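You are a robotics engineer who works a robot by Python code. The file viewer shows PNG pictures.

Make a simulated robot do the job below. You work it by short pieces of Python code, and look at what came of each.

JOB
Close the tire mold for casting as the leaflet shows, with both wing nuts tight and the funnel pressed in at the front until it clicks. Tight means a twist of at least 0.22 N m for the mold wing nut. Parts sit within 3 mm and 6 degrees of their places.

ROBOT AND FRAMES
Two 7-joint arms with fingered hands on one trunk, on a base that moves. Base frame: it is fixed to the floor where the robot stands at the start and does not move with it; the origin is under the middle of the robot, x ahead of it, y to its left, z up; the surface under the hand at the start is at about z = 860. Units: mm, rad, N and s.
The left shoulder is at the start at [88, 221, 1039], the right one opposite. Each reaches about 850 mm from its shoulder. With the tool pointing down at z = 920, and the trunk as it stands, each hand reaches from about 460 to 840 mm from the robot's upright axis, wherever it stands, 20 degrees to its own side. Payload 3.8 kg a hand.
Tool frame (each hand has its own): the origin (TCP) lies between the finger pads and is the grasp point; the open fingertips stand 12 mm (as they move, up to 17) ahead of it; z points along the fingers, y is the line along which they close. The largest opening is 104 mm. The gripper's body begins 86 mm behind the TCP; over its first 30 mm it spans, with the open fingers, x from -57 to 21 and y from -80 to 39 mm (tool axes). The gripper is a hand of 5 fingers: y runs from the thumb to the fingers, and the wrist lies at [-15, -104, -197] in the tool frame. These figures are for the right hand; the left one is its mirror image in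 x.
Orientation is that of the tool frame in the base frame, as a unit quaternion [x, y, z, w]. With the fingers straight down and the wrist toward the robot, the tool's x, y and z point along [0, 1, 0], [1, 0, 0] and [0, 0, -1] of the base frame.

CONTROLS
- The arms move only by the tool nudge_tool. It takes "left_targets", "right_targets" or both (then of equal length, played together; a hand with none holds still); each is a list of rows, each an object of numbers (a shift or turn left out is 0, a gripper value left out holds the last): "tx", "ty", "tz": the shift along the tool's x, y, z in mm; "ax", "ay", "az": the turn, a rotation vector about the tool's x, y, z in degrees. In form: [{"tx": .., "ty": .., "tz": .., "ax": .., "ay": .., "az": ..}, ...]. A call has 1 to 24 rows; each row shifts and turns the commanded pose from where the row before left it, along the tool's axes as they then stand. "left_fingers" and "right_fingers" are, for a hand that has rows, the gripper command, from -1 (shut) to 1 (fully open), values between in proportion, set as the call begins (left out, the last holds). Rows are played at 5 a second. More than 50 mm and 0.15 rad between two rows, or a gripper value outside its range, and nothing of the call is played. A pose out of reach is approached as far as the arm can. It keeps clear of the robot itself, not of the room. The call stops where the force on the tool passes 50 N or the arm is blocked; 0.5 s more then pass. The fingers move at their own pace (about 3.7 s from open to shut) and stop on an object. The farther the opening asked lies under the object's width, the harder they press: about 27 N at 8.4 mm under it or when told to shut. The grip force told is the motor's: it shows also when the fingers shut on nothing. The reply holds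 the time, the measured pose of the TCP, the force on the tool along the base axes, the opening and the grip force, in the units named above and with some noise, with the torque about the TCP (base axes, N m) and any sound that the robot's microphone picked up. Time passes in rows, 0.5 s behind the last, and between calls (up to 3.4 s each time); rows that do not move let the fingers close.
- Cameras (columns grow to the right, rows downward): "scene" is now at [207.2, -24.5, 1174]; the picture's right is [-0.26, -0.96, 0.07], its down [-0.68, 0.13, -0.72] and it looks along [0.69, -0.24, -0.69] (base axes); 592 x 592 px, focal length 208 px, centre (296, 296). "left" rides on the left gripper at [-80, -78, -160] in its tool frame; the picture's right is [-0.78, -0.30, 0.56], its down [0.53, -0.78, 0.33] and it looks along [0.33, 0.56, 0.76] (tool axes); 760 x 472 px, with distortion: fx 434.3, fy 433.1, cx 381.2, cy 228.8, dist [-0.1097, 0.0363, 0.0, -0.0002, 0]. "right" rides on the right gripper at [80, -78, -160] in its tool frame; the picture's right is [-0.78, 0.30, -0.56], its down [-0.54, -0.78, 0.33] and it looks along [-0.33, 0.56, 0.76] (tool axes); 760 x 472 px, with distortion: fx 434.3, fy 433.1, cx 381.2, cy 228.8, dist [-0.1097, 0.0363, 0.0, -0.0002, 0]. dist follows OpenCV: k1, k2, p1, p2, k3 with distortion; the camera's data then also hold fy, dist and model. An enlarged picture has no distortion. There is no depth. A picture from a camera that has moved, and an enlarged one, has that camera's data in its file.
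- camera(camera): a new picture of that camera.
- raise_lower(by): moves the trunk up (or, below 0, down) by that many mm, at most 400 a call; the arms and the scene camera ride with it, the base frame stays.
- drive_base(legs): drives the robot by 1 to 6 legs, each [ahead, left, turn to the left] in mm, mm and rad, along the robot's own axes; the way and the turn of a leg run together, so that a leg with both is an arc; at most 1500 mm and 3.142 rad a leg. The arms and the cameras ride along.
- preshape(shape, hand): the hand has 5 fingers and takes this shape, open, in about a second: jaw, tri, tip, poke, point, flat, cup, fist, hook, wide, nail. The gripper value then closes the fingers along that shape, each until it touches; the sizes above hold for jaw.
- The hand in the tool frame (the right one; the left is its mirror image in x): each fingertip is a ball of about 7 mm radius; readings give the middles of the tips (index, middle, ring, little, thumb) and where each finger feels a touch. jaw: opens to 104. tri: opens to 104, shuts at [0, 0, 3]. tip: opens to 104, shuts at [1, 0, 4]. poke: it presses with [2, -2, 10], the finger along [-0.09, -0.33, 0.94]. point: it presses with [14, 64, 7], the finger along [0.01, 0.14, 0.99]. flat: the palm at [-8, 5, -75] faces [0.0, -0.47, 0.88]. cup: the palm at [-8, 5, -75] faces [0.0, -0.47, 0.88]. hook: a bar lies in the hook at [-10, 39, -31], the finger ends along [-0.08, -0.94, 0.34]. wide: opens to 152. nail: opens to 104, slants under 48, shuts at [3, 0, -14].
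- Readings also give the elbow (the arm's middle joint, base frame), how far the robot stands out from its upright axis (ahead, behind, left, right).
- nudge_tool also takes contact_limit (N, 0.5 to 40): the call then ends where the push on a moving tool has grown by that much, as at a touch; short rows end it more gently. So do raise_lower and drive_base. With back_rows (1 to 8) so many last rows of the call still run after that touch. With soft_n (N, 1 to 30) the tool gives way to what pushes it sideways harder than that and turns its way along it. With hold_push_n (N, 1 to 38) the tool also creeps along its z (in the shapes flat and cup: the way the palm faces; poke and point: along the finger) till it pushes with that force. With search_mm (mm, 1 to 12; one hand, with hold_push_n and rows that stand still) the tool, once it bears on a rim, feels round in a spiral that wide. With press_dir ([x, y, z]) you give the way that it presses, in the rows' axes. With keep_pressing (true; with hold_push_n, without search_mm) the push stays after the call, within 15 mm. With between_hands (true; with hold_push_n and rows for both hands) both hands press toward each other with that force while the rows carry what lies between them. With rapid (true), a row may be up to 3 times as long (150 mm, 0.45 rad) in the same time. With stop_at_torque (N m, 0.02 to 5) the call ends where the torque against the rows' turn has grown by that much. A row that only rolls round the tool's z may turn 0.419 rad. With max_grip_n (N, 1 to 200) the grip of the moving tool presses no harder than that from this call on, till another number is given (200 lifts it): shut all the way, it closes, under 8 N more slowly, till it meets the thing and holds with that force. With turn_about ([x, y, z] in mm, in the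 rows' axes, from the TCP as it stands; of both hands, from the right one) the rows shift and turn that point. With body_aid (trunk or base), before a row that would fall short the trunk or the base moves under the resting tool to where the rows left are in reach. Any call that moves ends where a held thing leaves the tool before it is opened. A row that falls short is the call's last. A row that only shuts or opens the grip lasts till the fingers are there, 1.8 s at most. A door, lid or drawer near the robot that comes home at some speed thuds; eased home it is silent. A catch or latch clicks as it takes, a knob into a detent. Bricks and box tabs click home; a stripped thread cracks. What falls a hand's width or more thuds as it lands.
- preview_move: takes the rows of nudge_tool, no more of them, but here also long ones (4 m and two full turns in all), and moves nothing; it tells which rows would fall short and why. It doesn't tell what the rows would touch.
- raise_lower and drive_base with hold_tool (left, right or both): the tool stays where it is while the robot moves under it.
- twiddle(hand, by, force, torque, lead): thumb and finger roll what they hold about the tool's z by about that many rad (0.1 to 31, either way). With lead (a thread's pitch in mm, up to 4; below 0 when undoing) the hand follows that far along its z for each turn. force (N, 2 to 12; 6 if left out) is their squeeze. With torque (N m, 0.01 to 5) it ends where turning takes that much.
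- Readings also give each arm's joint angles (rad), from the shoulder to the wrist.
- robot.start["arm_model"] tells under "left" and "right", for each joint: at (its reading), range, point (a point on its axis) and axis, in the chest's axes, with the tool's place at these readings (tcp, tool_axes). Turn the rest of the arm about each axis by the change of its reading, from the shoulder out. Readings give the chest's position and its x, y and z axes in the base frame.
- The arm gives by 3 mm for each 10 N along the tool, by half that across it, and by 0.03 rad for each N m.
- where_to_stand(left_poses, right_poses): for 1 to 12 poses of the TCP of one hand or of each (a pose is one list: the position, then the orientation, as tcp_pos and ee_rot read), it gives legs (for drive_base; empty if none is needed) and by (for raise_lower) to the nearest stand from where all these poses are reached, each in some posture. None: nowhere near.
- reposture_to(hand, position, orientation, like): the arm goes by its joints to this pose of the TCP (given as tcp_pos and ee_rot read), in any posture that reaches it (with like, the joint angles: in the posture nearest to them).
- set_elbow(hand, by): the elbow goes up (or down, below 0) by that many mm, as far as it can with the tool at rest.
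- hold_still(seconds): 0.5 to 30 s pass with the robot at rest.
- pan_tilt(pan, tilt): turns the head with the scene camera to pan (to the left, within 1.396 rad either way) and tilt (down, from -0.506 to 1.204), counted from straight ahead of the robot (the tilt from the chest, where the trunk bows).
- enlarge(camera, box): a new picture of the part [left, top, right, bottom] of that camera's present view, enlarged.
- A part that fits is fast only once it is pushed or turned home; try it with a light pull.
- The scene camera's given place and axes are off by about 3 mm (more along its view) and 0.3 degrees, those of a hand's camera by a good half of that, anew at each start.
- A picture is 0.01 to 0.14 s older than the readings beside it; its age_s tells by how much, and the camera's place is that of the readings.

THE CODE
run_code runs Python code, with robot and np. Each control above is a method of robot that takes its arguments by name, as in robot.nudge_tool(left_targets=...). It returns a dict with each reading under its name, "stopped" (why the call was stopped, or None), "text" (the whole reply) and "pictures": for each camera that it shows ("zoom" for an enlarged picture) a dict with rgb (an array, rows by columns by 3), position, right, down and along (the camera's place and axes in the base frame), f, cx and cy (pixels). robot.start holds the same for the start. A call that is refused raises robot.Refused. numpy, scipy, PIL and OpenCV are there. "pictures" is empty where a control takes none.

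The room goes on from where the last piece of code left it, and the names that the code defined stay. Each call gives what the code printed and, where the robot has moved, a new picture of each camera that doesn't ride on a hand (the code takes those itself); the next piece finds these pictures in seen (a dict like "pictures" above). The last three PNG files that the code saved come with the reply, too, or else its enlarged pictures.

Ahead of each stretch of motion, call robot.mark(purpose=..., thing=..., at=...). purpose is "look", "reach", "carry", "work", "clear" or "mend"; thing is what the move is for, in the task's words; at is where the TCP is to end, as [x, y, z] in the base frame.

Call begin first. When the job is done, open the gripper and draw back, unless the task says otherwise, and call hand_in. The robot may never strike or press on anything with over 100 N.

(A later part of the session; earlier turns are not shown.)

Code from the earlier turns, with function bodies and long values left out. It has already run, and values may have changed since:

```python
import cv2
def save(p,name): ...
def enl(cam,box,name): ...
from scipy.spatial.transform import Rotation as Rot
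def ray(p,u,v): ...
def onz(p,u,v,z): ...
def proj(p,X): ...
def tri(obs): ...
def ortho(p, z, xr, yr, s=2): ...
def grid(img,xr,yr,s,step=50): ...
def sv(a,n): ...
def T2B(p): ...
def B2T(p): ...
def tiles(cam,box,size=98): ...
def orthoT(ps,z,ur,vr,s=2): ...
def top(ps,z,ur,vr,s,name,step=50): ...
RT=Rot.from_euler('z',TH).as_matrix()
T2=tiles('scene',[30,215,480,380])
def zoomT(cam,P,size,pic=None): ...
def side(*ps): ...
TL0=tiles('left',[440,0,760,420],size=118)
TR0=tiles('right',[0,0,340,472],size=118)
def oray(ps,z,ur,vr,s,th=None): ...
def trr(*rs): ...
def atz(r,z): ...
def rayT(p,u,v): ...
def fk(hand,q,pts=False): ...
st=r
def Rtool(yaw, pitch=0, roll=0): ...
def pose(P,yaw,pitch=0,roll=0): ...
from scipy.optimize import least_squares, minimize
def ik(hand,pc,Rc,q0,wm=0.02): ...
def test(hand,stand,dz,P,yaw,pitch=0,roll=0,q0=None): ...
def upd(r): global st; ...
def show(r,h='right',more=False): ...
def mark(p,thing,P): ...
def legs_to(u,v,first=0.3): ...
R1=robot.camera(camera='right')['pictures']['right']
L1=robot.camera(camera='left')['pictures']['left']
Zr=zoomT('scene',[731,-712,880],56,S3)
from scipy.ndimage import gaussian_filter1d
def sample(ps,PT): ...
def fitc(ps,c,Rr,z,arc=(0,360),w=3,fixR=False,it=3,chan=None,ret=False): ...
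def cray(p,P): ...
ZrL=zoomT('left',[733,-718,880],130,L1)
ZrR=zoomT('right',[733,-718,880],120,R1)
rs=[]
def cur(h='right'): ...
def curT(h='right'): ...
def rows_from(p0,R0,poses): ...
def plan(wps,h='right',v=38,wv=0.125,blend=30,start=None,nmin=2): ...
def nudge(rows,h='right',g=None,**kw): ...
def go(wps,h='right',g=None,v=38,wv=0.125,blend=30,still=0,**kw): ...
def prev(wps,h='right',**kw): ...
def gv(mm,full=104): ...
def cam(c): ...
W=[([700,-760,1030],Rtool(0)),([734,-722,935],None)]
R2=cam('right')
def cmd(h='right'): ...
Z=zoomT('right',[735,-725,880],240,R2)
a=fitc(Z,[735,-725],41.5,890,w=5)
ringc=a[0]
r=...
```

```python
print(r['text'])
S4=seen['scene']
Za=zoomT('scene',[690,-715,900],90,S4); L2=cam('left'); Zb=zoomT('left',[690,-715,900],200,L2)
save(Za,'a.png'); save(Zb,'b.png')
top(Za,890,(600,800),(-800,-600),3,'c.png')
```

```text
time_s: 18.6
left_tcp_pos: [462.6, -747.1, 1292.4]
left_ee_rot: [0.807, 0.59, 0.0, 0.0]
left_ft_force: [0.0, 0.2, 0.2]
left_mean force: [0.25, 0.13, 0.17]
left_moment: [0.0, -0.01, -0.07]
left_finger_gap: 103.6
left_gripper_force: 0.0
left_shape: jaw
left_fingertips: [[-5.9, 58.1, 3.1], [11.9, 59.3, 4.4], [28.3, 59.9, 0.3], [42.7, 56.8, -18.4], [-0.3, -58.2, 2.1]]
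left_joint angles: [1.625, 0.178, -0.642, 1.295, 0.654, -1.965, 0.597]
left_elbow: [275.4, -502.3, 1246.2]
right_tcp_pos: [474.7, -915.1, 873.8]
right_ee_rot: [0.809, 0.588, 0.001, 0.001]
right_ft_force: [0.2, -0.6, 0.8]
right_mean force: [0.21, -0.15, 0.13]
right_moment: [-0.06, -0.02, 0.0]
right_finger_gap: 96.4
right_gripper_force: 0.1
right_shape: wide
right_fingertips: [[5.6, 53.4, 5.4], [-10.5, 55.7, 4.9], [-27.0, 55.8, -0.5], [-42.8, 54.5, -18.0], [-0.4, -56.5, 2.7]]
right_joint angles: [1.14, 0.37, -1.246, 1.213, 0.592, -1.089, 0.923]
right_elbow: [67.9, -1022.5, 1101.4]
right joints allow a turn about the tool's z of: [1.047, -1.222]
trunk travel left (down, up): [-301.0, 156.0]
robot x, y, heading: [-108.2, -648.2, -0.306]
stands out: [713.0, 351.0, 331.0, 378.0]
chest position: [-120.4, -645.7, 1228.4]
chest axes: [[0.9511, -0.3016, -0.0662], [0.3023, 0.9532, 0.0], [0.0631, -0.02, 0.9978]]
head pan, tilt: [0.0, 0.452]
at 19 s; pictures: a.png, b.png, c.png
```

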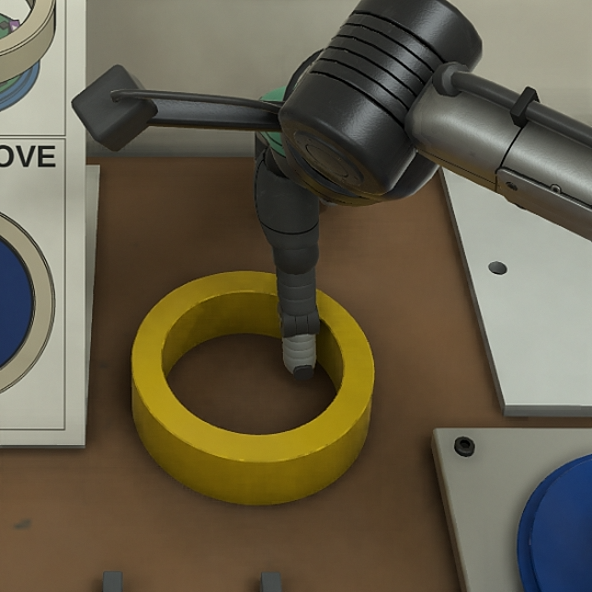

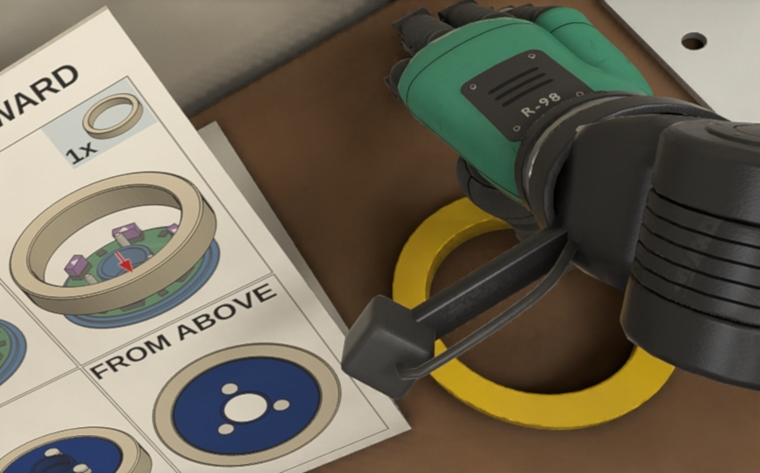

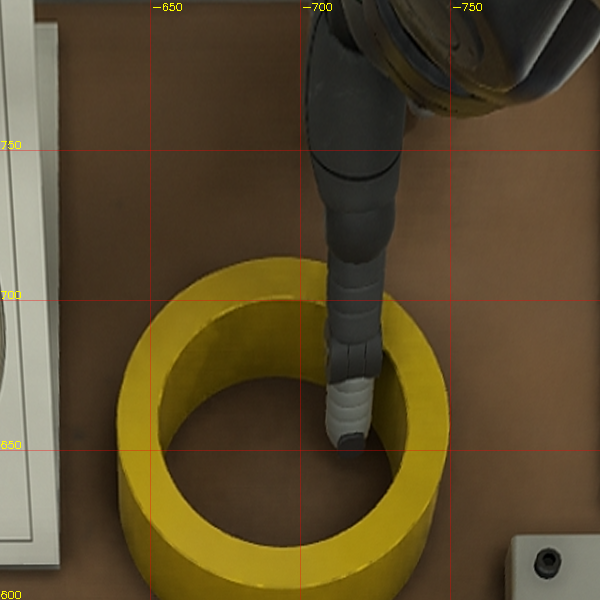

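```python
Z=robot.enlarge(camera='right',box=[50,270,420,472])['pictures']['zoom']
a=fitc(Z,[661,-700],41.5,890,arc=(-20,110),w=5,fixR=True); b=fitc(Zb,[661,-700],41.5,890,arc=(100,220),w=5,fixR=True); c=fitc(Za,[659,-694],41.5,890,arc=(0,300),w=5); print(a,b,c)
ringc=a[0]
assert np.linalg.norm(a[0]-b[0])<3
def show(r,h='right',more=False):
    Rm=RT.T@Rot.from_quat(r[h+'_ee_rot']).as_matrix(); oh='left' if h=='right' else 'right'
    if not more:
        print('t',r['time_s'],'stop',r['stopped'],'| T',B2T(r[h+'_tcp_pos']),'yaw %.1f'%np.degrees(np.arctan2(Rm[1,1],Rm[0,1])),'z',np.round(Rm[:,2],3).tolist(),'F',B2T(r.get(h+'_mean force',r[h+'_ft_force'])),'M',np.round(B2T(r[h+'_moment']),3).tolist(),'gap',r[h+'_finger_gap'],'grip',r[h+'_gripper_force'])
        known=set(robot.start.keys())
        for k in r:
            if k not in known and not k.startswith(oh) and 'mean force' not in k: print('   ',k,':',r[k])
    else: print('   q',r[h+'_joint angles'],'tips',r[h+'_fingertips'],'base',B2T(list(r['robot x, y, heading'][:2])+[0])[:2],round(np.degrees(r['robot x, y, heading'][2]),2),'chest',B2T(r['chest position']),'elbow',B2T(r[h+'_elbow']))
mark('mend','yellow ring',[ringc[0]+48.5,ringc[1]+2,880])
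r=go([([ringc[0]+48.5,ringc[1]+2,880],Rtool(0))],v=8,g=gv(34,152),still=2); show(r,more=True)
R3=cam('right'); save(R3,'a.png'); save(zoomT('scene',[690,-700,900],70),'b.png')
```

```text
(array([ 660.37, -699.6 ,  890.  ]), 41.5, 0.98, 65) (array([ 662.15, -700.2 ,  890.  ]), 41.5, 0.95, 60) (array([ 659.03, -694.18,  890.  ]), 41.44, 0.93, 150)
t 20.7 stop None | T [ 709.64 -695.13  879.9 ] yaw 0.0 z [0.003, 0.0, -1.0] F [ 0.09 -0.32 -0.07] M [0.013, -0.006, 0.0] gap 34.1 grip 0.0
    right joints allow a turn about the tool's z of : [1.222, -1.571]
   q [1.134, 0.37, -1.276, 1.321, 0.559, -1.162, 1.016] tips [[6.4, 22.5, 4.4], [-11.5, 23.9, 3.4], [-26.6, 24.8, 1.1], [-42.8, 27.0, -11.7], [0.0, -24.6, 3.3]] base [  97.4  -649.91] -17.53 chest [  84.62 -650.7  1230.3 ] elbow [ 379.99 -949.76 1098.3 ]
at 21 s; pictures: scene, a.png, b.png
```

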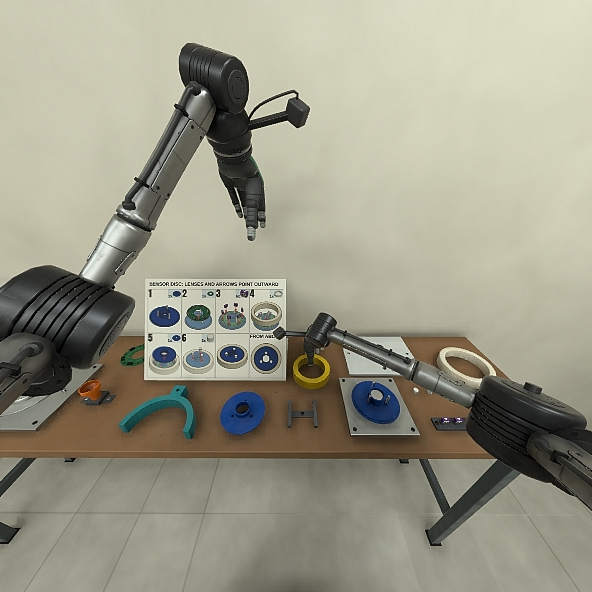

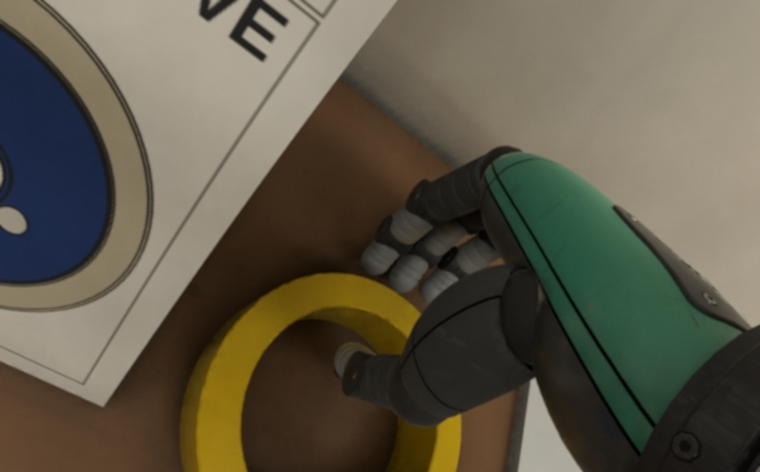

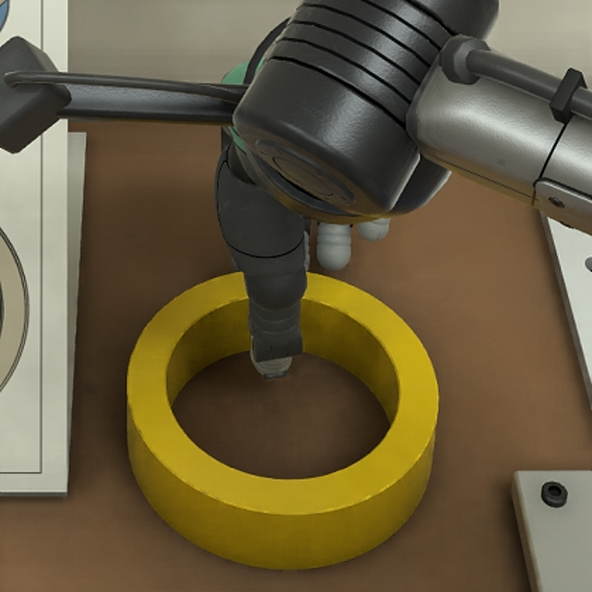

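```python
print(B2T(cmd()))
r=nudge([{'tz':0.0}]*3,g=-1,max_grip_n=18); show(r,more=True)
R3=cam('right'); save(R3,'a.png'); save(zoomT('scene',[690,-700,900],70),'b.png')
```

```text
[ 709.37 -696.57  880.67]
t 22.7 stop None | T [ 709.73 -695.42  880.3 ] yaw -0.1 z [0.004, 0.002, -1.0] F [ 0.02 -0.38  0.43] M [0.019, -0.025, 0.02] gap 1.8 grip 17.7
    right_touch : [[8.1, 5.5, 4.5], [-10.0, 4.3, 4.1], [-24.6, -0.7, 0.4], None, [1.5, -7.3, 3.7]]
    right joints allow a turn about the tool's z of : [1.222, -1.571]
   q [1.134, 0.372, -1.276, 1.323, 0.559, -1.161, 1.016] tips [[7.9, 9.0, 4.7], [-9.7, 9.1, 3.6], [-26.4, 4.0, 0.1], [-43.0, 4.2, -12.2], [0.7, -12.3, 2.7]] base [  97.4  -649.91] -17.53 chest [  84.65 -650.79 1230.3 ] elbow [ 378.85 -949.82 1100.6 ]
at 23 s; pictures: scene, a.png, b.png
```

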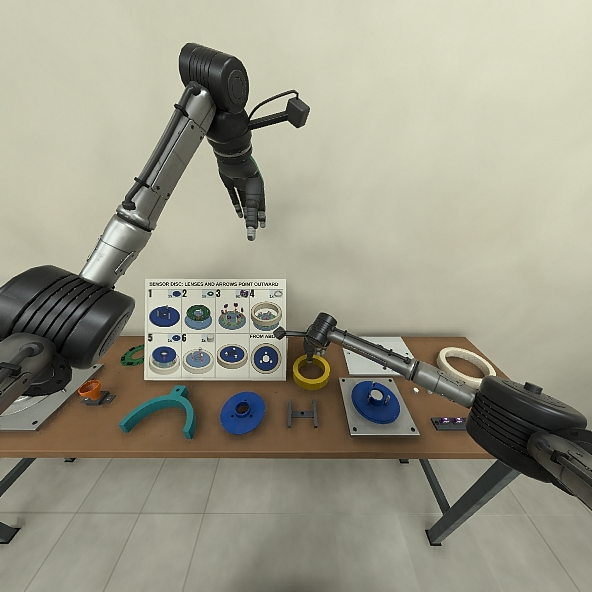

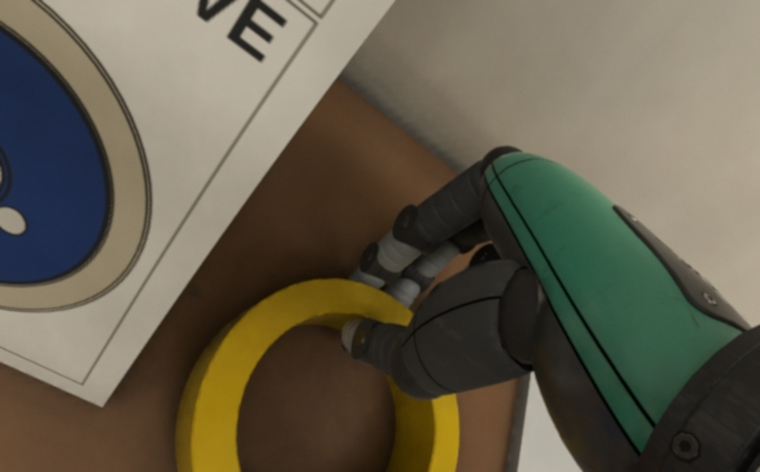

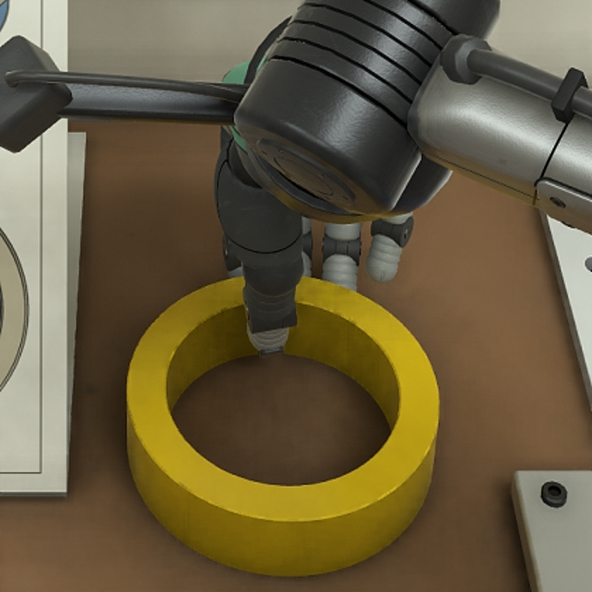

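```python
def fit3d(views,c,n,circles,w=2.0,it=3):
    # views: list of pics; circles: list of (R,dz,[arcs per view or None]); fits centre and normal in table frame
    x=np.r_[c,n[0]/n[2],n[1]/n[2]]
    def frame(x):
        nn=np.array([x[3],x[4],1.]);nn/=np.linalg.norm(nn); e1=np.array([1.,0,0])-nn*nn[0];e1/=np.linalg.norm(e1); return nn,e1,np.cross(nn,e1)
    for k in range(it):
        ww=max(w/2**k,0.7); nn,e1,e2=frame(x); obs=[]
        for vi,p in enumerate(views):
            for Rr,dz,arcs in circles:
                if arcs[vi] is None: continue
                A_=arcs[vi] if isinstance(arcs[vi],list) else [arcs[vi]]
                a=np.radians(np.concatenate([np.arange(a0,a1,2.0) for a0,a1 in A_])); rr=Rr+np.linspace(-ww,ww,61)
                PT=x[:3]+nn*dz+(np.cos(a)[:,None]*rr)[...,None]*e1+(np.sin(a)[:,None]*rr)[...,None]*e2
                I=sample(p,PT); ok=~np.isnan(I).any((1,2)); I=np.nan_to_num(I)
                g=np.linalg.norm(gaussian_filter1d(I,max(1,0.2/(rr[1]-rr[0])),axis=1,order=1,mode='nearest'),axis=2)
                j=g.argmax(1); ok&=(j>1)&(j<59); E=PT[np.arange(len(a)),j][ok]
                o=B2T((p[0] if isinstance(p,list) else p)['position']); obs.append((o,E-o,Rr,dz))
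        def f(x):
            nn,_,_=frame(x); out=[]
            for o,D,Rr,dz in obs:
                cc=x[:3]+nn*dz; Q=o+D*(((cc-o)@nn)/(D@nn))[:,None]; out.append(np.linalg.norm(Q-cc,axis=1)-Rr)
            return np.concatenate(out)
        x=least_squares(f,x,loss='cauchy',f_scale=0.5 if k==0 else 0.15,x_scale=[1,1,1,.02,.02]).x
    return x[:3],np.degrees(x[3:]),round(float(np.mean(np.abs(f(x))<0.3)),2)
mark('carry','yellow ring',[640,-696,1000])
p=curT()
r=go([([p[0],p[1],905],None)],v=12); show(r,more=True)
R3=cam('right'); save(R3,'a.png'); Za=zoomT('scene',[670,-700,915],70); save(Za,'b.png')
Z=robot.enlarge(camera='right',box=[150,260,490,472])['pictures']['zoom']
print(fit3d([Za],[657,-694,914],[0,0,1],[(41.45,0,[(30,330)]),(55.4,0,[(30,330)])],w=5))
print(fit3d([Z],[659,-700,914],[0,0,1],[(41.45,0,[(0,130)]),(55.4,0,[(0,130)])],w=5))
```

```text
t 24.0 stop None | T [ 708.05 -695.75  904.8 ] yaw 0.0 z [-0.003, -0.0, -1.0] F [-0.41  0.29 -0.9 ] M [-0.006, -0.013, -0.01] gap 2.1 grip 18.4
    right_touch : [[8.0, 4.4, 5.5], [-10.0, 3.4, 3.8], [-25.9, -0.6, 0.7], None, [0.5, -8.6, 3.1]]
    right joints allow a turn about the tool's z of : [1.222, -1.571]
   q [1.162, 0.379, -1.251, 1.351, 0.588, -1.211, 0.995] tips [[7.6, 7.9, 5.3], [-9.7, 9.1, 3.6], [-27.6, 4.4, -0.1], [-43.0, 4.2, -12.2], [0.7, -12.3, 2.7]] base [  97.4  -649.91] -17.53 chest [  84.71 -650.67 1230.3 ] elbow [ 381.37 -955.62 1108.5 ]
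(array([ 655.93, -693.22,  912.04]), array([-2.01,  0.74]), 0.94)
(array([ 659.78, -697.94,  912.71]), array([-1.68,  0.18]), 0.92)
at 24 s; pictures: scene, a.png, b.png
```

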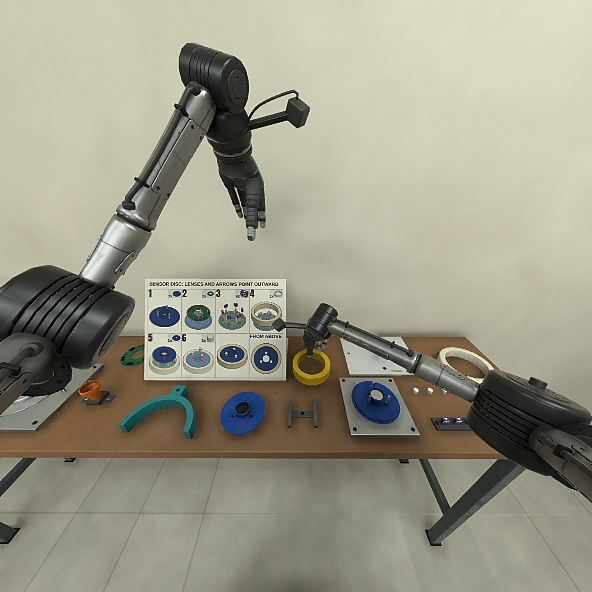

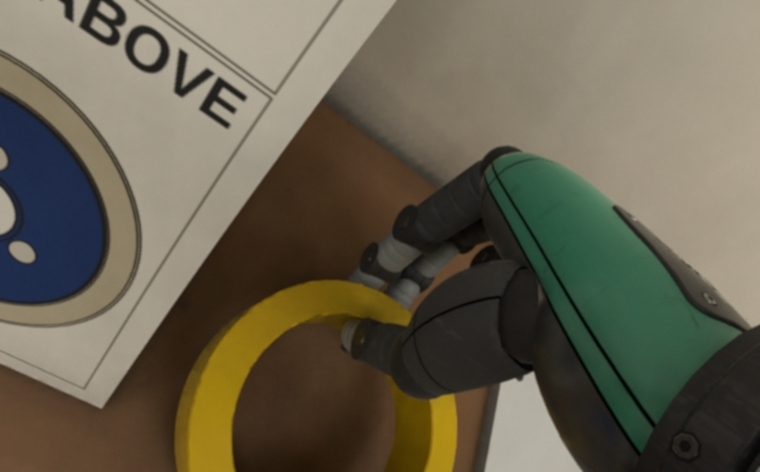

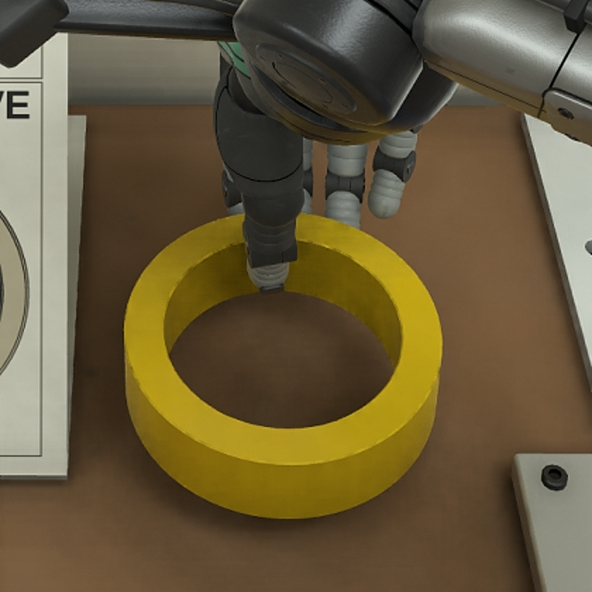

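```python
C=Rot.from_euler('y',0.066).as_matrix()
def test(hand,stand,P,yaw,pitch=0,roll=0,q0=None,dz=0):
    cp=np.array([stand[0]-12,stand[1],1230+dz])
    pc=C.T@(np.array(P)-cp); Rc=C.T@RT.T@Rtool(yaw,pitch,roll)
    q,e,m=ik(hand,pc,Rc,np.array(st[hand+'_joint angles']) if q0 is None else q0)
    el=cp+C@fk(hand,q,True)[2][3]; wr=cp+C@fk(hand,q,True)[2][5]
    return q,round(e,1),round(m,2),el.round(),wr.round()
for stand in [(150,100),(170,130),(150,160)]:
    print(stand)
    for nm,P,yaw in [('boss',(642,88,895),0),('Apick',(730,127,880),90),('Lstud',(593,186,900),0),('Bpick',(583,-335,880),85),('Rstud',(593,-10,900),0),('Rstud',(593,-10,990),0)]:
        print(nm,*test('right',stand,P,yaw))
```

```text
(150, 100)
boss [ 1.19  0.5  -1.48  1.81  0.53 -1.38  1.37] 0.0 0.62 [ 423. -235. 1114.] [ 538.   73. 1092.]
Apick [ 1.22  0.09 -1.14  0.68  1.61 -1.19 -1.19] 0.0 0.49 [ 451. -120. 1121.] [ 745.   23. 1077.]
Lstud [ 1.33  0.21 -1.65  1.74  0.6  -1.49  1.61] 0.0 0.52 [ 454. -154. 1136.] [ 489.  171. 1097.]
Bpick [ 0.68  1.19 -0.71  1.22  1.95 -1.44 -1.66] 0.0 0.56 [ 270. -384. 1137.] [ 589. -440. 1077.]
Rstud [ 1.04  0.87 -1.36  2.14  0.5  -1.36  1.31] 0.0 0.37 [ 355. -326. 1115.] [ 489.  -25. 1097.]
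Rstud [ 1.47  0.92 -1.53  2.23  0.8  -1.41  1.37] 0.0 0.28 [ 376. -335. 1195.] [ 489.  -25. 1187.]
(170, 130)
boss [ 1.16  0.62 -1.46  1.94  0.51 -1.39  1.37] 0.0 0.58 [ 425. -236. 1113.] [ 538.   73. 1092.]
Apick [ 1.16  0.26 -1.13  0.95  1.59 -1.19 -1.1 ] 0.0 0.66 [ 460. -140. 1106.] [ 745.   23. 1077.]
Lstud [ 1.33  0.32 -1.68  1.89  0.59 -1.51  1.65] 0.0 0.5 [ 470. -155. 1139.] [ 489.  171. 1097.]
Bpick [ 0.6   1.23 -0.64  1.2   1.97 -1.47 -1.74] 0.0 0.53 [ 276. -361. 1142.] [ 589. -440. 1077.]
Rstud [ 0.95  0.99 -1.29  2.24  0.48 -1.33  1.28] 0.0 0.28 [ 344. -320. 1117.] [ 489.  -25. 1097.]
Rstud [ 1.39  1.05 -1.46  2.33  0.79 -1.4   1.32] 0.0 0.18 [ 364. -330. 1190.] [ 489.  -25. 1187.]
(150, 160)
boss [ 1.12  0.68 -1.39  1.91  0.53 -1.33  1.28] 0.0 0.6 [ 393. -222. 1110.] [ 538.   73. 1092.]
Apick [ 1.18  0.24 -1.09  0.82  1.61 -1.24 -1.21] 0.0 0.65 [ 444. -106. 1113.] [ 745.   23. 1077.]
Lstud [ 1.29  0.42 -1.61  1.9   0.56 -1.47  1.56] 0.0 0.53 [ 439. -153. 1131.] [ 489.  171. 1097.]
Bpick [ 0.84  1.15 -0.83  0.94  1.96 -1.55 -1.84] 0.0 0.45 [ 290. -318. 1142.] [ 589. -440. 1077.]
Rstud [ 0.91  1.05 -1.21  2.19  0.53 -1.25  1.19] 0.0 0.33 [ 310. -301. 1123.] [ 489.  -25. 1097.]
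Rstud [ 1.32  1.12 -1.37  2.27  0.81 -1.34  1.21] 0.0 0.24 [ 325. -311. 1185.] [ 489.  -25. 1187.]
at 24 s; pictures: none, as the robot has not moved
```

```python
mark('carry','yellow ring',[642,88,985])
r=go([([670,-696,965],None),([594,-672,985],Rtool(0))],v=28)
if not r['stopped']:
    r=upd(robot.drive_base(legs=legs_to(145,110))); show(r); show(r,more=True)
R3=cam('right'); save(R3,'a.png'); Za=zoomT('scene',[593,88,930],130); save(Za,'b.png'); L3=cam('left'); save(L3,'c.png')
```

```text
t 26.0 stop None | T [ 596.76 -672.61  985.1 ] yaw -0.1 z [0.004, 0.002, -1.0] F [ 0.35  0.22 -0.6 ] M [0.006, -0.051, 0.03] gap 1.5 grip 18.6
    right_touch : [[10.6, 3.3, 5.1], [-11.8, 3.6, 3.8], [-25.8, -0.7, 0.7], None, [1.7, -10.6, 2.7]]
    right joints allow a turn about the tool's z of : [2.094, -3.665]
t 30.6 stop None | T [642.82  96.57 983.4 ] yaw -0.3 z [0.003, 0.0, -1.0] F [-0.04 -0.85 -2.6 ] M [-0.02, -0.069, -0.03] gap 0.6 grip 18.0
    right_touch : [[6.2, 5.3, 5.4], [-10.5, 4.2, 4.4], [-24.9, -2.2, 1.5], None, [0.1, -7.7, 2.9]]
   q [1.185, 0.508, -1.218, 1.892, 0.613, -1.583, 1.206] tips [[7.1, 8.3, 6.0], [-11.6, 9.1, 3.4], [-26.5, 3.1, 1.3], [-43.0, 4.2, -12.2], [0.0, -13.7, 4.5]] base [143.64 121.64] -17.65 chest [ 131.32  119.43 1228.4 ] elbow [ 415.85 -216.81 1117.4 ]
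at 31 s; pictures: scene, a.png, b.png, c.png
```

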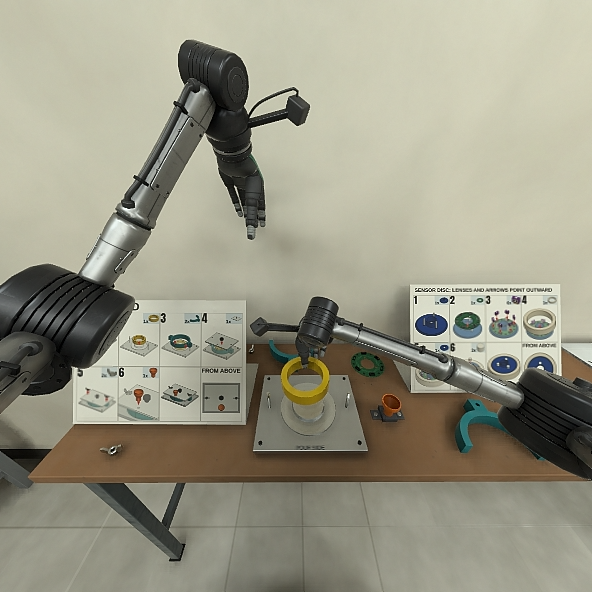

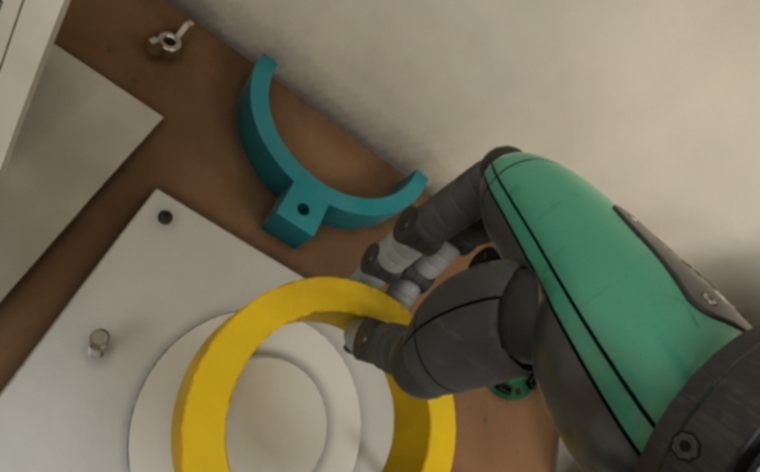

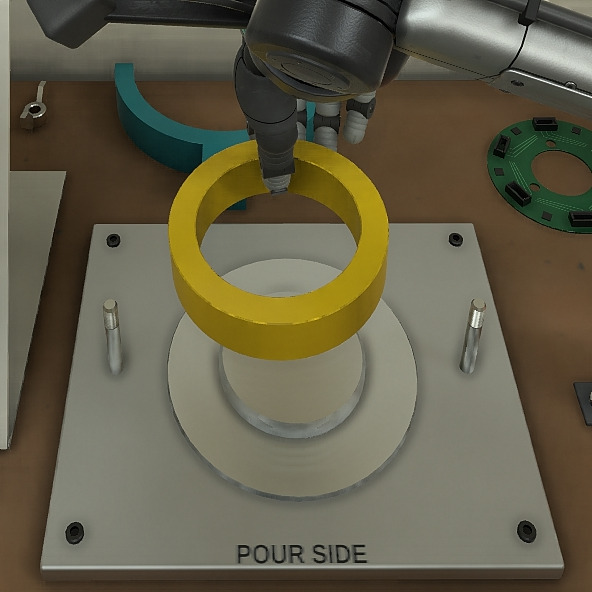

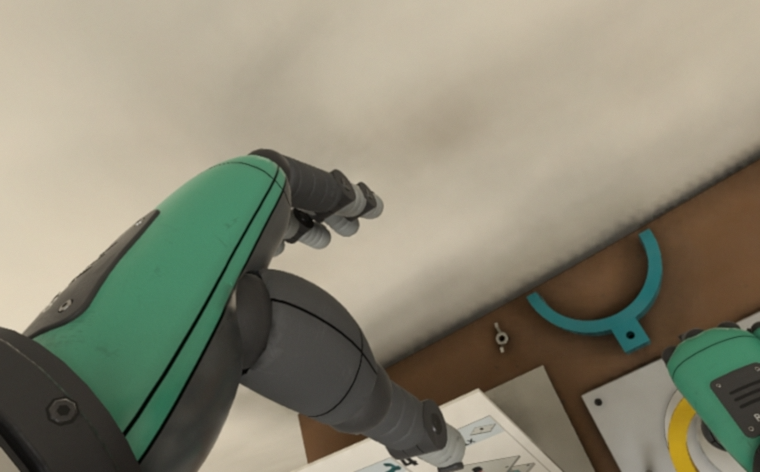

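```python
Z=robot.enlarge(camera='right',box=[110,240,490,472])['pictures']['zoom']
Za=zoomT('scene',[593,90,935],100)
rS=fit3d([Za],[591,99,991],[-0.035,0,1],[(41.45,0,[(30,330)]),(55.4,0,[(30,330)])],w=4); print(rS)
rR=fit3d([Z],[594,94,991],[-0.035,0,1],[(41.45,0,[(0,130)]),(55.4,0,[(0,130)])],w=4); print(rR)
print('boss S',fitc(Za,[592,90],39,885,arc=(90,270),w=2,chan=[-1,-1,-1]),'disc S',fitc(Za,[592,90],69.8,875,arc=(70,290),w=3))
print('boss R',fitc(Z,[592,86],39,885,arc=(-90,40),w=2,chan=[-1,-1,-1]),'disc R',fitc(Z,[592,86],69.8,875,arc=[(-70,0),(60,140)],w=3))
ZA_R=zoomT('right',[760,125,885],230,R3); ZN2_R=zoomT('right',[799,270,868],80,R3); ZN2_L=zoomT('left',[799,270,868],60,L3); ZN2_S=zoomT('scene',[799,275,868],30); ZA_L=zoomT('left',[760,125,885],150,L3)
ZsL_R=zoomT('right',[593,184,920],80,R3)
sv(side(orthoT(ZA_R,892,(700,840),(30,220),4),orthoT(ZA_L,892,(700,840),(30,220),4)),'a.png')
sv(side(ZN2_R,ZN2_L),'b.png')
```

```text
(array([590.81, 100.17, 992.53]), array([-1.75,  2.06]), 0.88)
(array([593.15,  97.18, 990.87]), array([-2.34,  1.94]), 0.95)
boss S (array([590.94,  89.92, 885.  ]), 39.07, 0.86, 80) disc S (array([590.81,  89.91, 875.  ]), 69.77, 1.0, 110)
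boss R (array([591.85,  86.63, 885.  ]), 39.2, 0.95, 65) disc R (array([591.77,  86.56, 875.  ]), 69.98, 1.0, 70)
at 31 s; pictures: a.png, b.png
```

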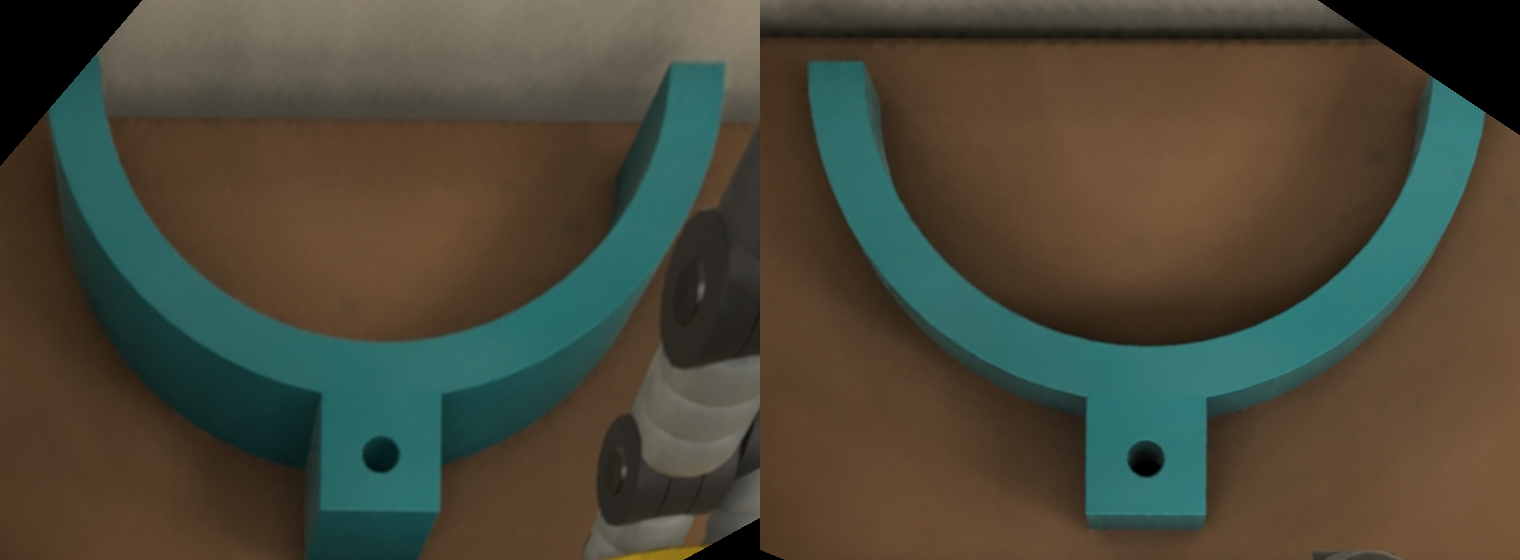

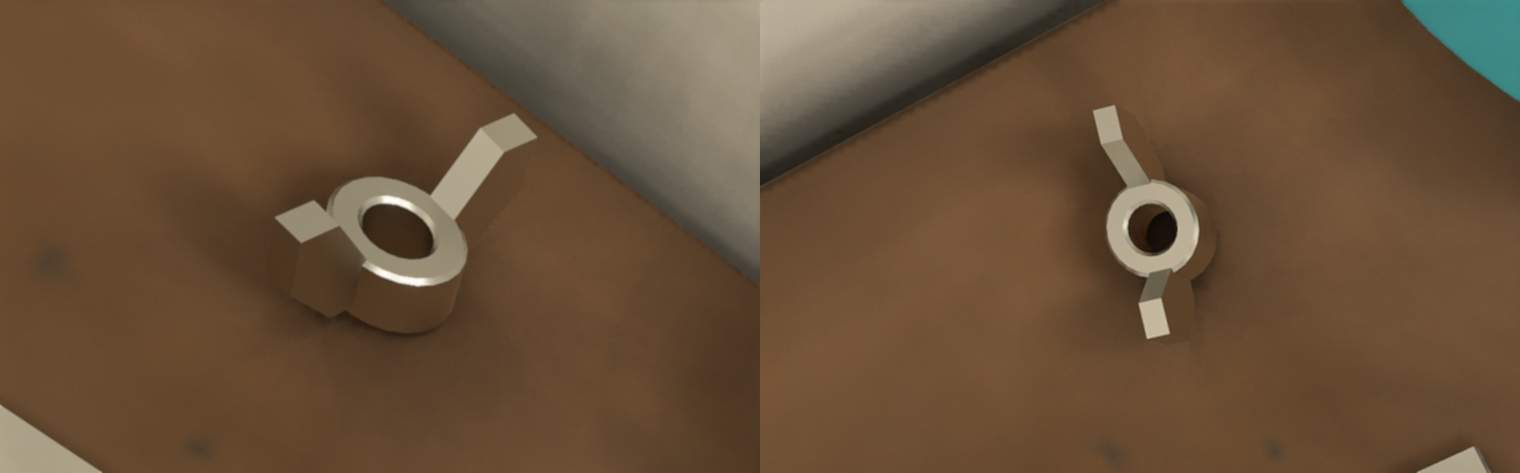

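```python
def align(c,tilt,cdes,dyaw=0,h='right'):
    n=np.r_[np.radians(tilt),1];n/=np.linalg.norm(n); ax=np.cross(n,[0,0,1.])
    D=Rot.from_euler('z',dyaw,degrees=True).as_matrix()@Rot.from_rotvec(ax).as_matrix()
    return np.array(cdes,float)+D@(curT(h)-np.array(c)), RT@D@RT.T@cur(h)[1]
P,Rm=align([592.6,97.0,991.3],[-2.1,2.0],[591.8,86.6,920])
mark('carry','yellow ring',P-[0,0,15])
r=go([(P+[0,0,25],Rm),(P,Rm)],v=22,blend=15)
Z=robot.enlarge(camera='right',box=[110,240,490,472])['pictures']['zoom']
Za=zoomT('scene',[593,90,895],90)
rS=fit3d([Za],[591,90,920],[0,0,1],[(41.45,0,[(30,330)]),(55.4,0,[(30,330)])],w=3); print(rS)
rR=fit3d([Z],[592,87,920],[0,0,1],[(41.45,0,[(0,130)]),(55.4,0,[(0,130)])],w=3); print(rR)
print('disc S',fitc(Za,[592,90],69.8,875,arc=(70,290),w=3))
sv(Z['rgb'],'a.png'); save(Za,'b.png')
```

```text
t 32.1 stop None | T [642.49  86.89 910.6 ] yaw -0.4 z [-0.03, 0.034, -0.999] F [-0.82  0.26 -2.5 ] M [0.015, -0.048, 0.03] gap 0.9 grip 17.9
    right_touch : [[4.4, 5.3, 5.3], [-10.2, 3.3, 4.0], [-24.8, -3.9, -0.1], None, [-0.7, -8.3, 3.2]]
    right joints allow a turn about the tool's z of : [2.094, -2.967]
(array([591.19,  93.61, 917.04]), array([-1.13,  1.03]), 0.6)
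(array([590.93,  89.96, 919.06]), array([-2.07,  4.18]), 0.92)
disc S (array([590.72,  89.83, 875.  ]), 69.77, 0.98, 110)
at 32 s; pictures: scene, a.png, b.png
```

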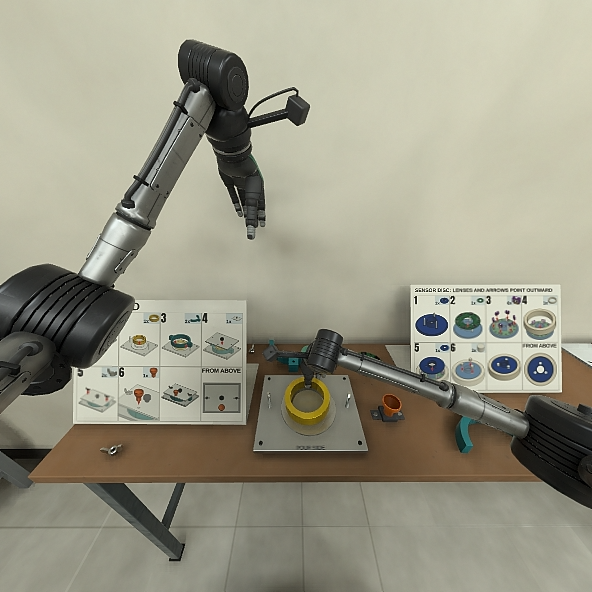

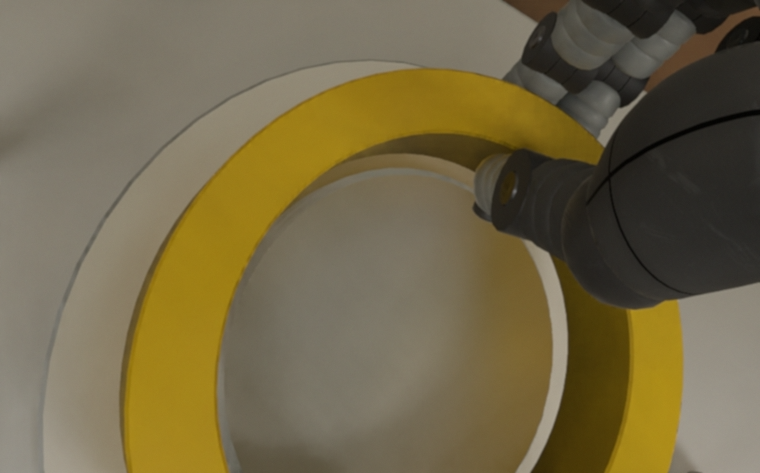

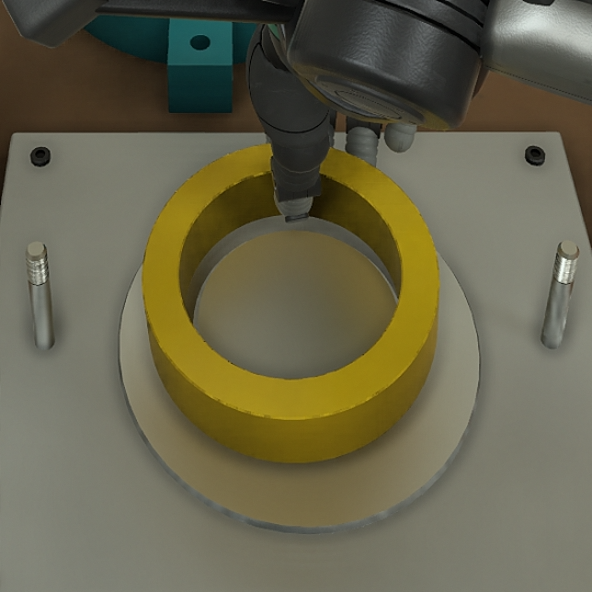

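```python
def ringpose(c0,t0):
    Z=robot.enlarge(camera='right',box=[110,240,490,472])['pictures']['zoom']
    Za=zoomT('scene',[593,90,895],90,seen['scene'])
    rR=fit3d([Z],c0,np.r_[np.radians(t0),1],[(41.45,0,[(0,130)]),(55.4,0,[(0,130)])],w=3,it=4)
    rS=fit3d([Za],rR[0]+[-1,3.3,0],np.r_[np.radians(rR[1]),1],[(41.45,0,[(30,330)]),(55.4,0,[(30,330)])],w=3,it=4)
    print(rR,rS); return rR,rS,Z,Za
rR,rS,Z,Za=ringpose([591,90,919],[-2,4])
c=(rR[0]+rS[0]-[-1,3.3,0])/2; t=(rR[1]+rS[1])/2
assert rR[2]>0.8 and rS[2]>0.7
P,Rm=align(c,t,[591.8,86.6,917])
r=go([(P,Rm),(P-[0,0,15],Rm)],v=4,wv=0.04,blend=0,contact_limit=4)
rR,rS,Z,Za=ringpose(np.array([591.8,86.6,917])+[0,0,curT()[2]-P[2]],[0,0])
sv(Z['rgb'],'a.png'); save(Za,'b.png')
```

```text
(array([590.93,  89.95, 918.98]), array([-2.14,  4.13]), 0.92) (array([588.59,  94.5 , 919.67]), array([-1.76,  3.19]), 0.92)
t 34.2 stop stopped in row 8 (right hand): the force on the tool changed by as much as was asked; the commanded pose now lies on the row's line, as far along as the tool got | T [642.47  83.42 895.7 ] yaw 0.0 z [-0.068, 0.099, -0.993] F [-0.79 -0.15 -1.4 ] M [0.003, -0.01, 0.0] gap 1.5 grip 17.9
    right_touch : [[0.5, 6.6, 5.2], [-9.0, 5.3, 3.9], [-23.7, -3.3, 0.1], None, [-1.0, -7.8, 3.5]]
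    right joints allow a turn about the tool's z of : [2.443, -2.793]
    stopped in row 8 (right hand) : the force on the tool changed by as much as was asked; the commanded pose now lies on the row's line, as far along as the tool got
(array([595.31,  85.28, 909.17]), array([ 3.94, -0.06]), 0.95) (array([591.89,  90.2 , 909.83]), array([ 4.64, -0.44]), 0.94)
at 34 s; pictures: scene, a.png, b.png
```

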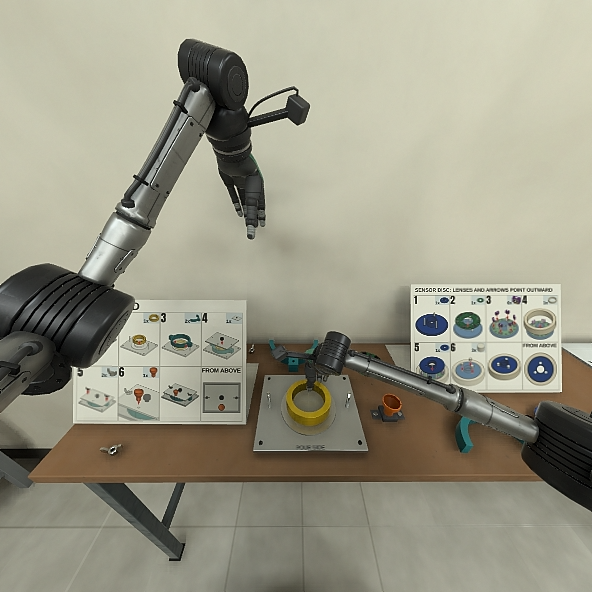

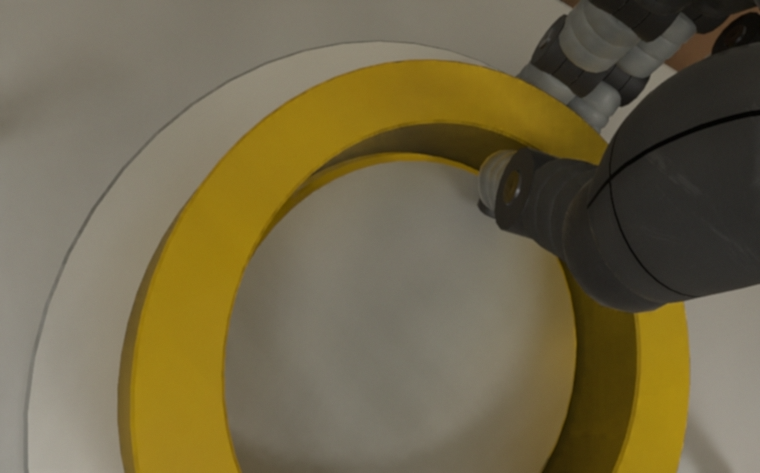

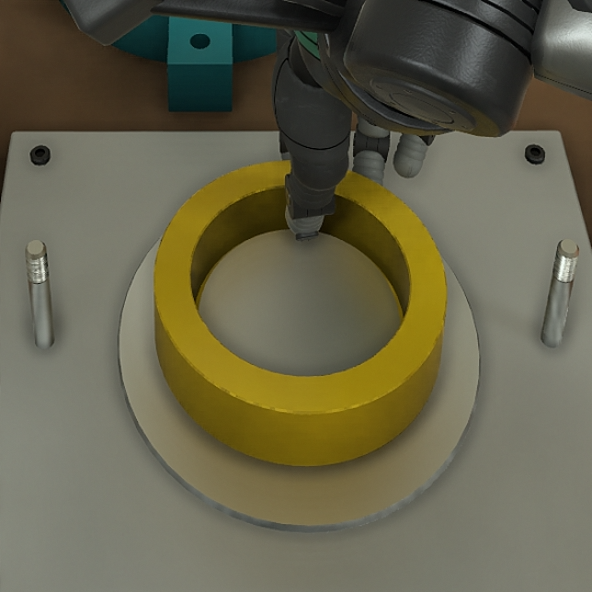

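```python
c=(rR[0]+rS[0]-[-1,3.3,0])/2; t=(rR[1]+rS[1])/2
P,Rm=align(c,t+[0.7,0],[591.6,86.6,904.8]); print(P)
r=go([(P,Rm)],v=3,wv=0.035,blend=0,contact_limit=8)
Za=zoomT('scene',[593,90,895],90)
Z=robot.enlarge(camera='right',box=[110,240,490,472])['pictures']['zoom']
print(fit3d([Za],[591,90,906],[0,0,1],[(41.45,0,[(30,330)]),(55.4,0,[(30,330)])],w=4,it=4))
print(fit3d([Z],[592,86.6,906],[0,0,1],[(41.45,0,[(0,130)]),(55.4,0,[(0,130)])],w=3,it=4))
sv(Z['rgb'],'a.png'); save(Za,'b.png')
```

```text
[640.98  83.87 895.26]
t 35.6 stop None | T [639.76  84.95 896.9 ] yaw -0.3 z [0.019, 0.1, -0.995] F [-0.47  0.16  0.3 ] M [-0.035, -0.022, -0.03] gap 1.2 grip 18.0
    right_touch : [[5.8, 6.1, 4.7], [-9.8, 4.3, 4.0], [-25.2, -2.3, 1.0], None, [-0.4, -7.9, 4.1]]
    right joints allow a turn about the tool's z of : [2.094, -3.665]
(array([589.52,  88.68, 907.28]), array([ 0.74, -1.66]), 0.94)
(array([587.56,  87.26, 929.68]), array([12.54,  1.99]), 0.7)
at 36 s; pictures: scene, a.png, b.png
```

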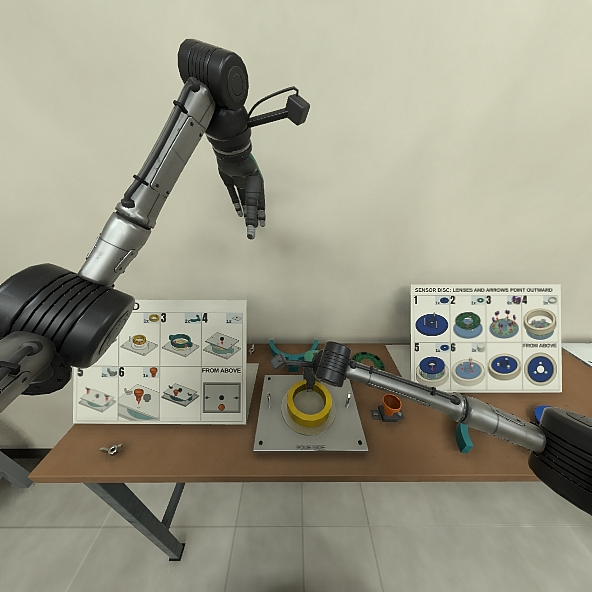

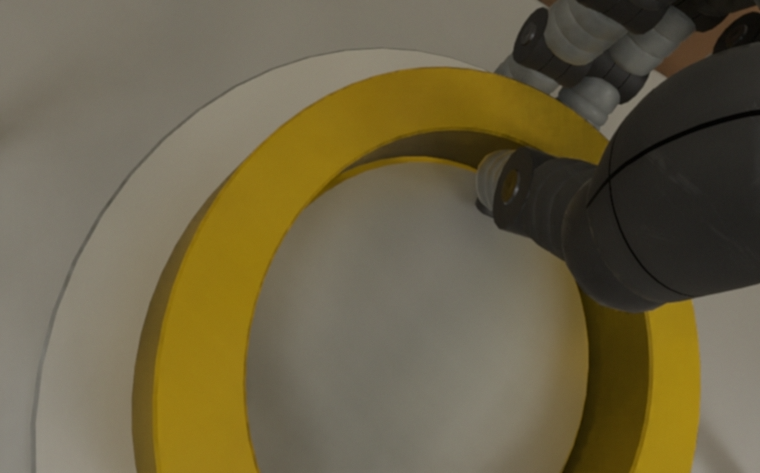

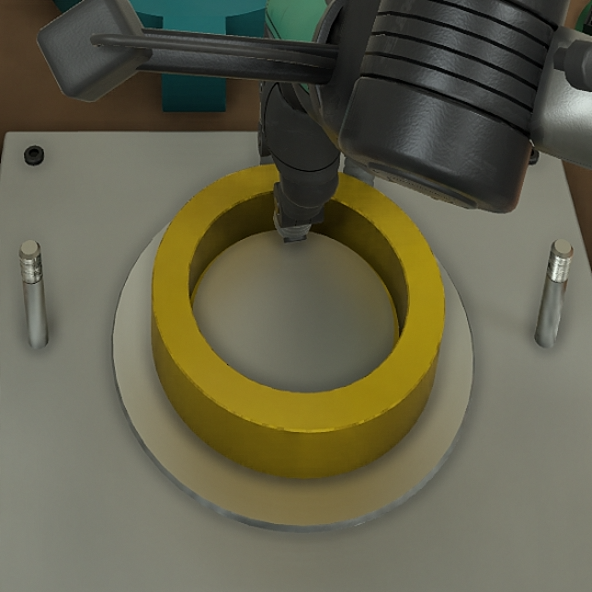

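```python
p=curT()
mark('clear','yellow ring',p+[0,0,40])
r=nudge([{'tz':0.0}]*2,g=gv(40,152))
mark('reach','far mold half',[724.5,124.6,882])
r=go([(p+[0,0,45],None),([724.5,124.6,932],Rtool(90))],v=30,wv=0.14,blend=25)
r=upd(robot.preshape(shape='tri',hand='right')); show(r); show(r,more=True)
Za=zoomT('scene',[593,90,895],90)
print(fit3d([Za],[591,90,905],[0,0,1],[(41.45,0,[(0,360)]),(55.4,0,[(0,360)])],w=3,it=4), fitc(Za,[592,90],69.8,875,arc=(70,290),w=3))
R3=cam('right'); save(R3,'a.png'); save(zoomT('scene',[660,100,930],150),'b.png')
```

```text
t 37.5 stop None | T [639.22  84.99 896.6 ] yaw -0.3 z [0.016, 0.1, -0.995] F [0.16 0.17 2.06] M [-0.024, 0.139, -0.02] gap 45.2 grip 0.1
    right_touch : [None, None, None, None, [-5.6, -38.2, 11.3]]
    right joints allow a turn about the tool's z of : [2.094, -3.665]
t 41.0 stop None | T [726.81 124.8  933.5 ] yaw 90.2 z [-0.001, -0.004, -1.0] F [1.17 0.28 0.5 ] M [0.0, 0.0, -0.02] gap 38.6 grip 0.1
    right joints allow a turn about the tool's z of : [2.967, -0.175]
t 41.9 stop None | T [726.52 125.03 933.4 ] yaw 90.1 z [0.001, -0.006, -1.0] F [-0.07 -0.44 -0.2 ] M [0.0, 0.032, 0.03] gap 97.7 grip 0.0
   q [1.288, 0.204, -1.145, 0.845, 1.646, -1.264, -1.091] tips [[8.9, 57.7, 3.2], [-8.9, 58.8, 3.8], [-25.5, -7.8, -52.4], [-36.3, -8.6, -57.7], [-0.6, -57.8, 1.6]] base [143.58 121.52] -17.65 chest [ 131.82  122.74 1226.4 ] elbow [ 448.56 -132.68 1138.7 ]
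(array([590.  ,  89.52, 905.38]), array([ 0.18, -0.01]), 0.94) (array([590.76,  89.82, 875.  ]), 69.76, 1.0, 110)
at 43 s; pictures: scene, a.png, b.png
```

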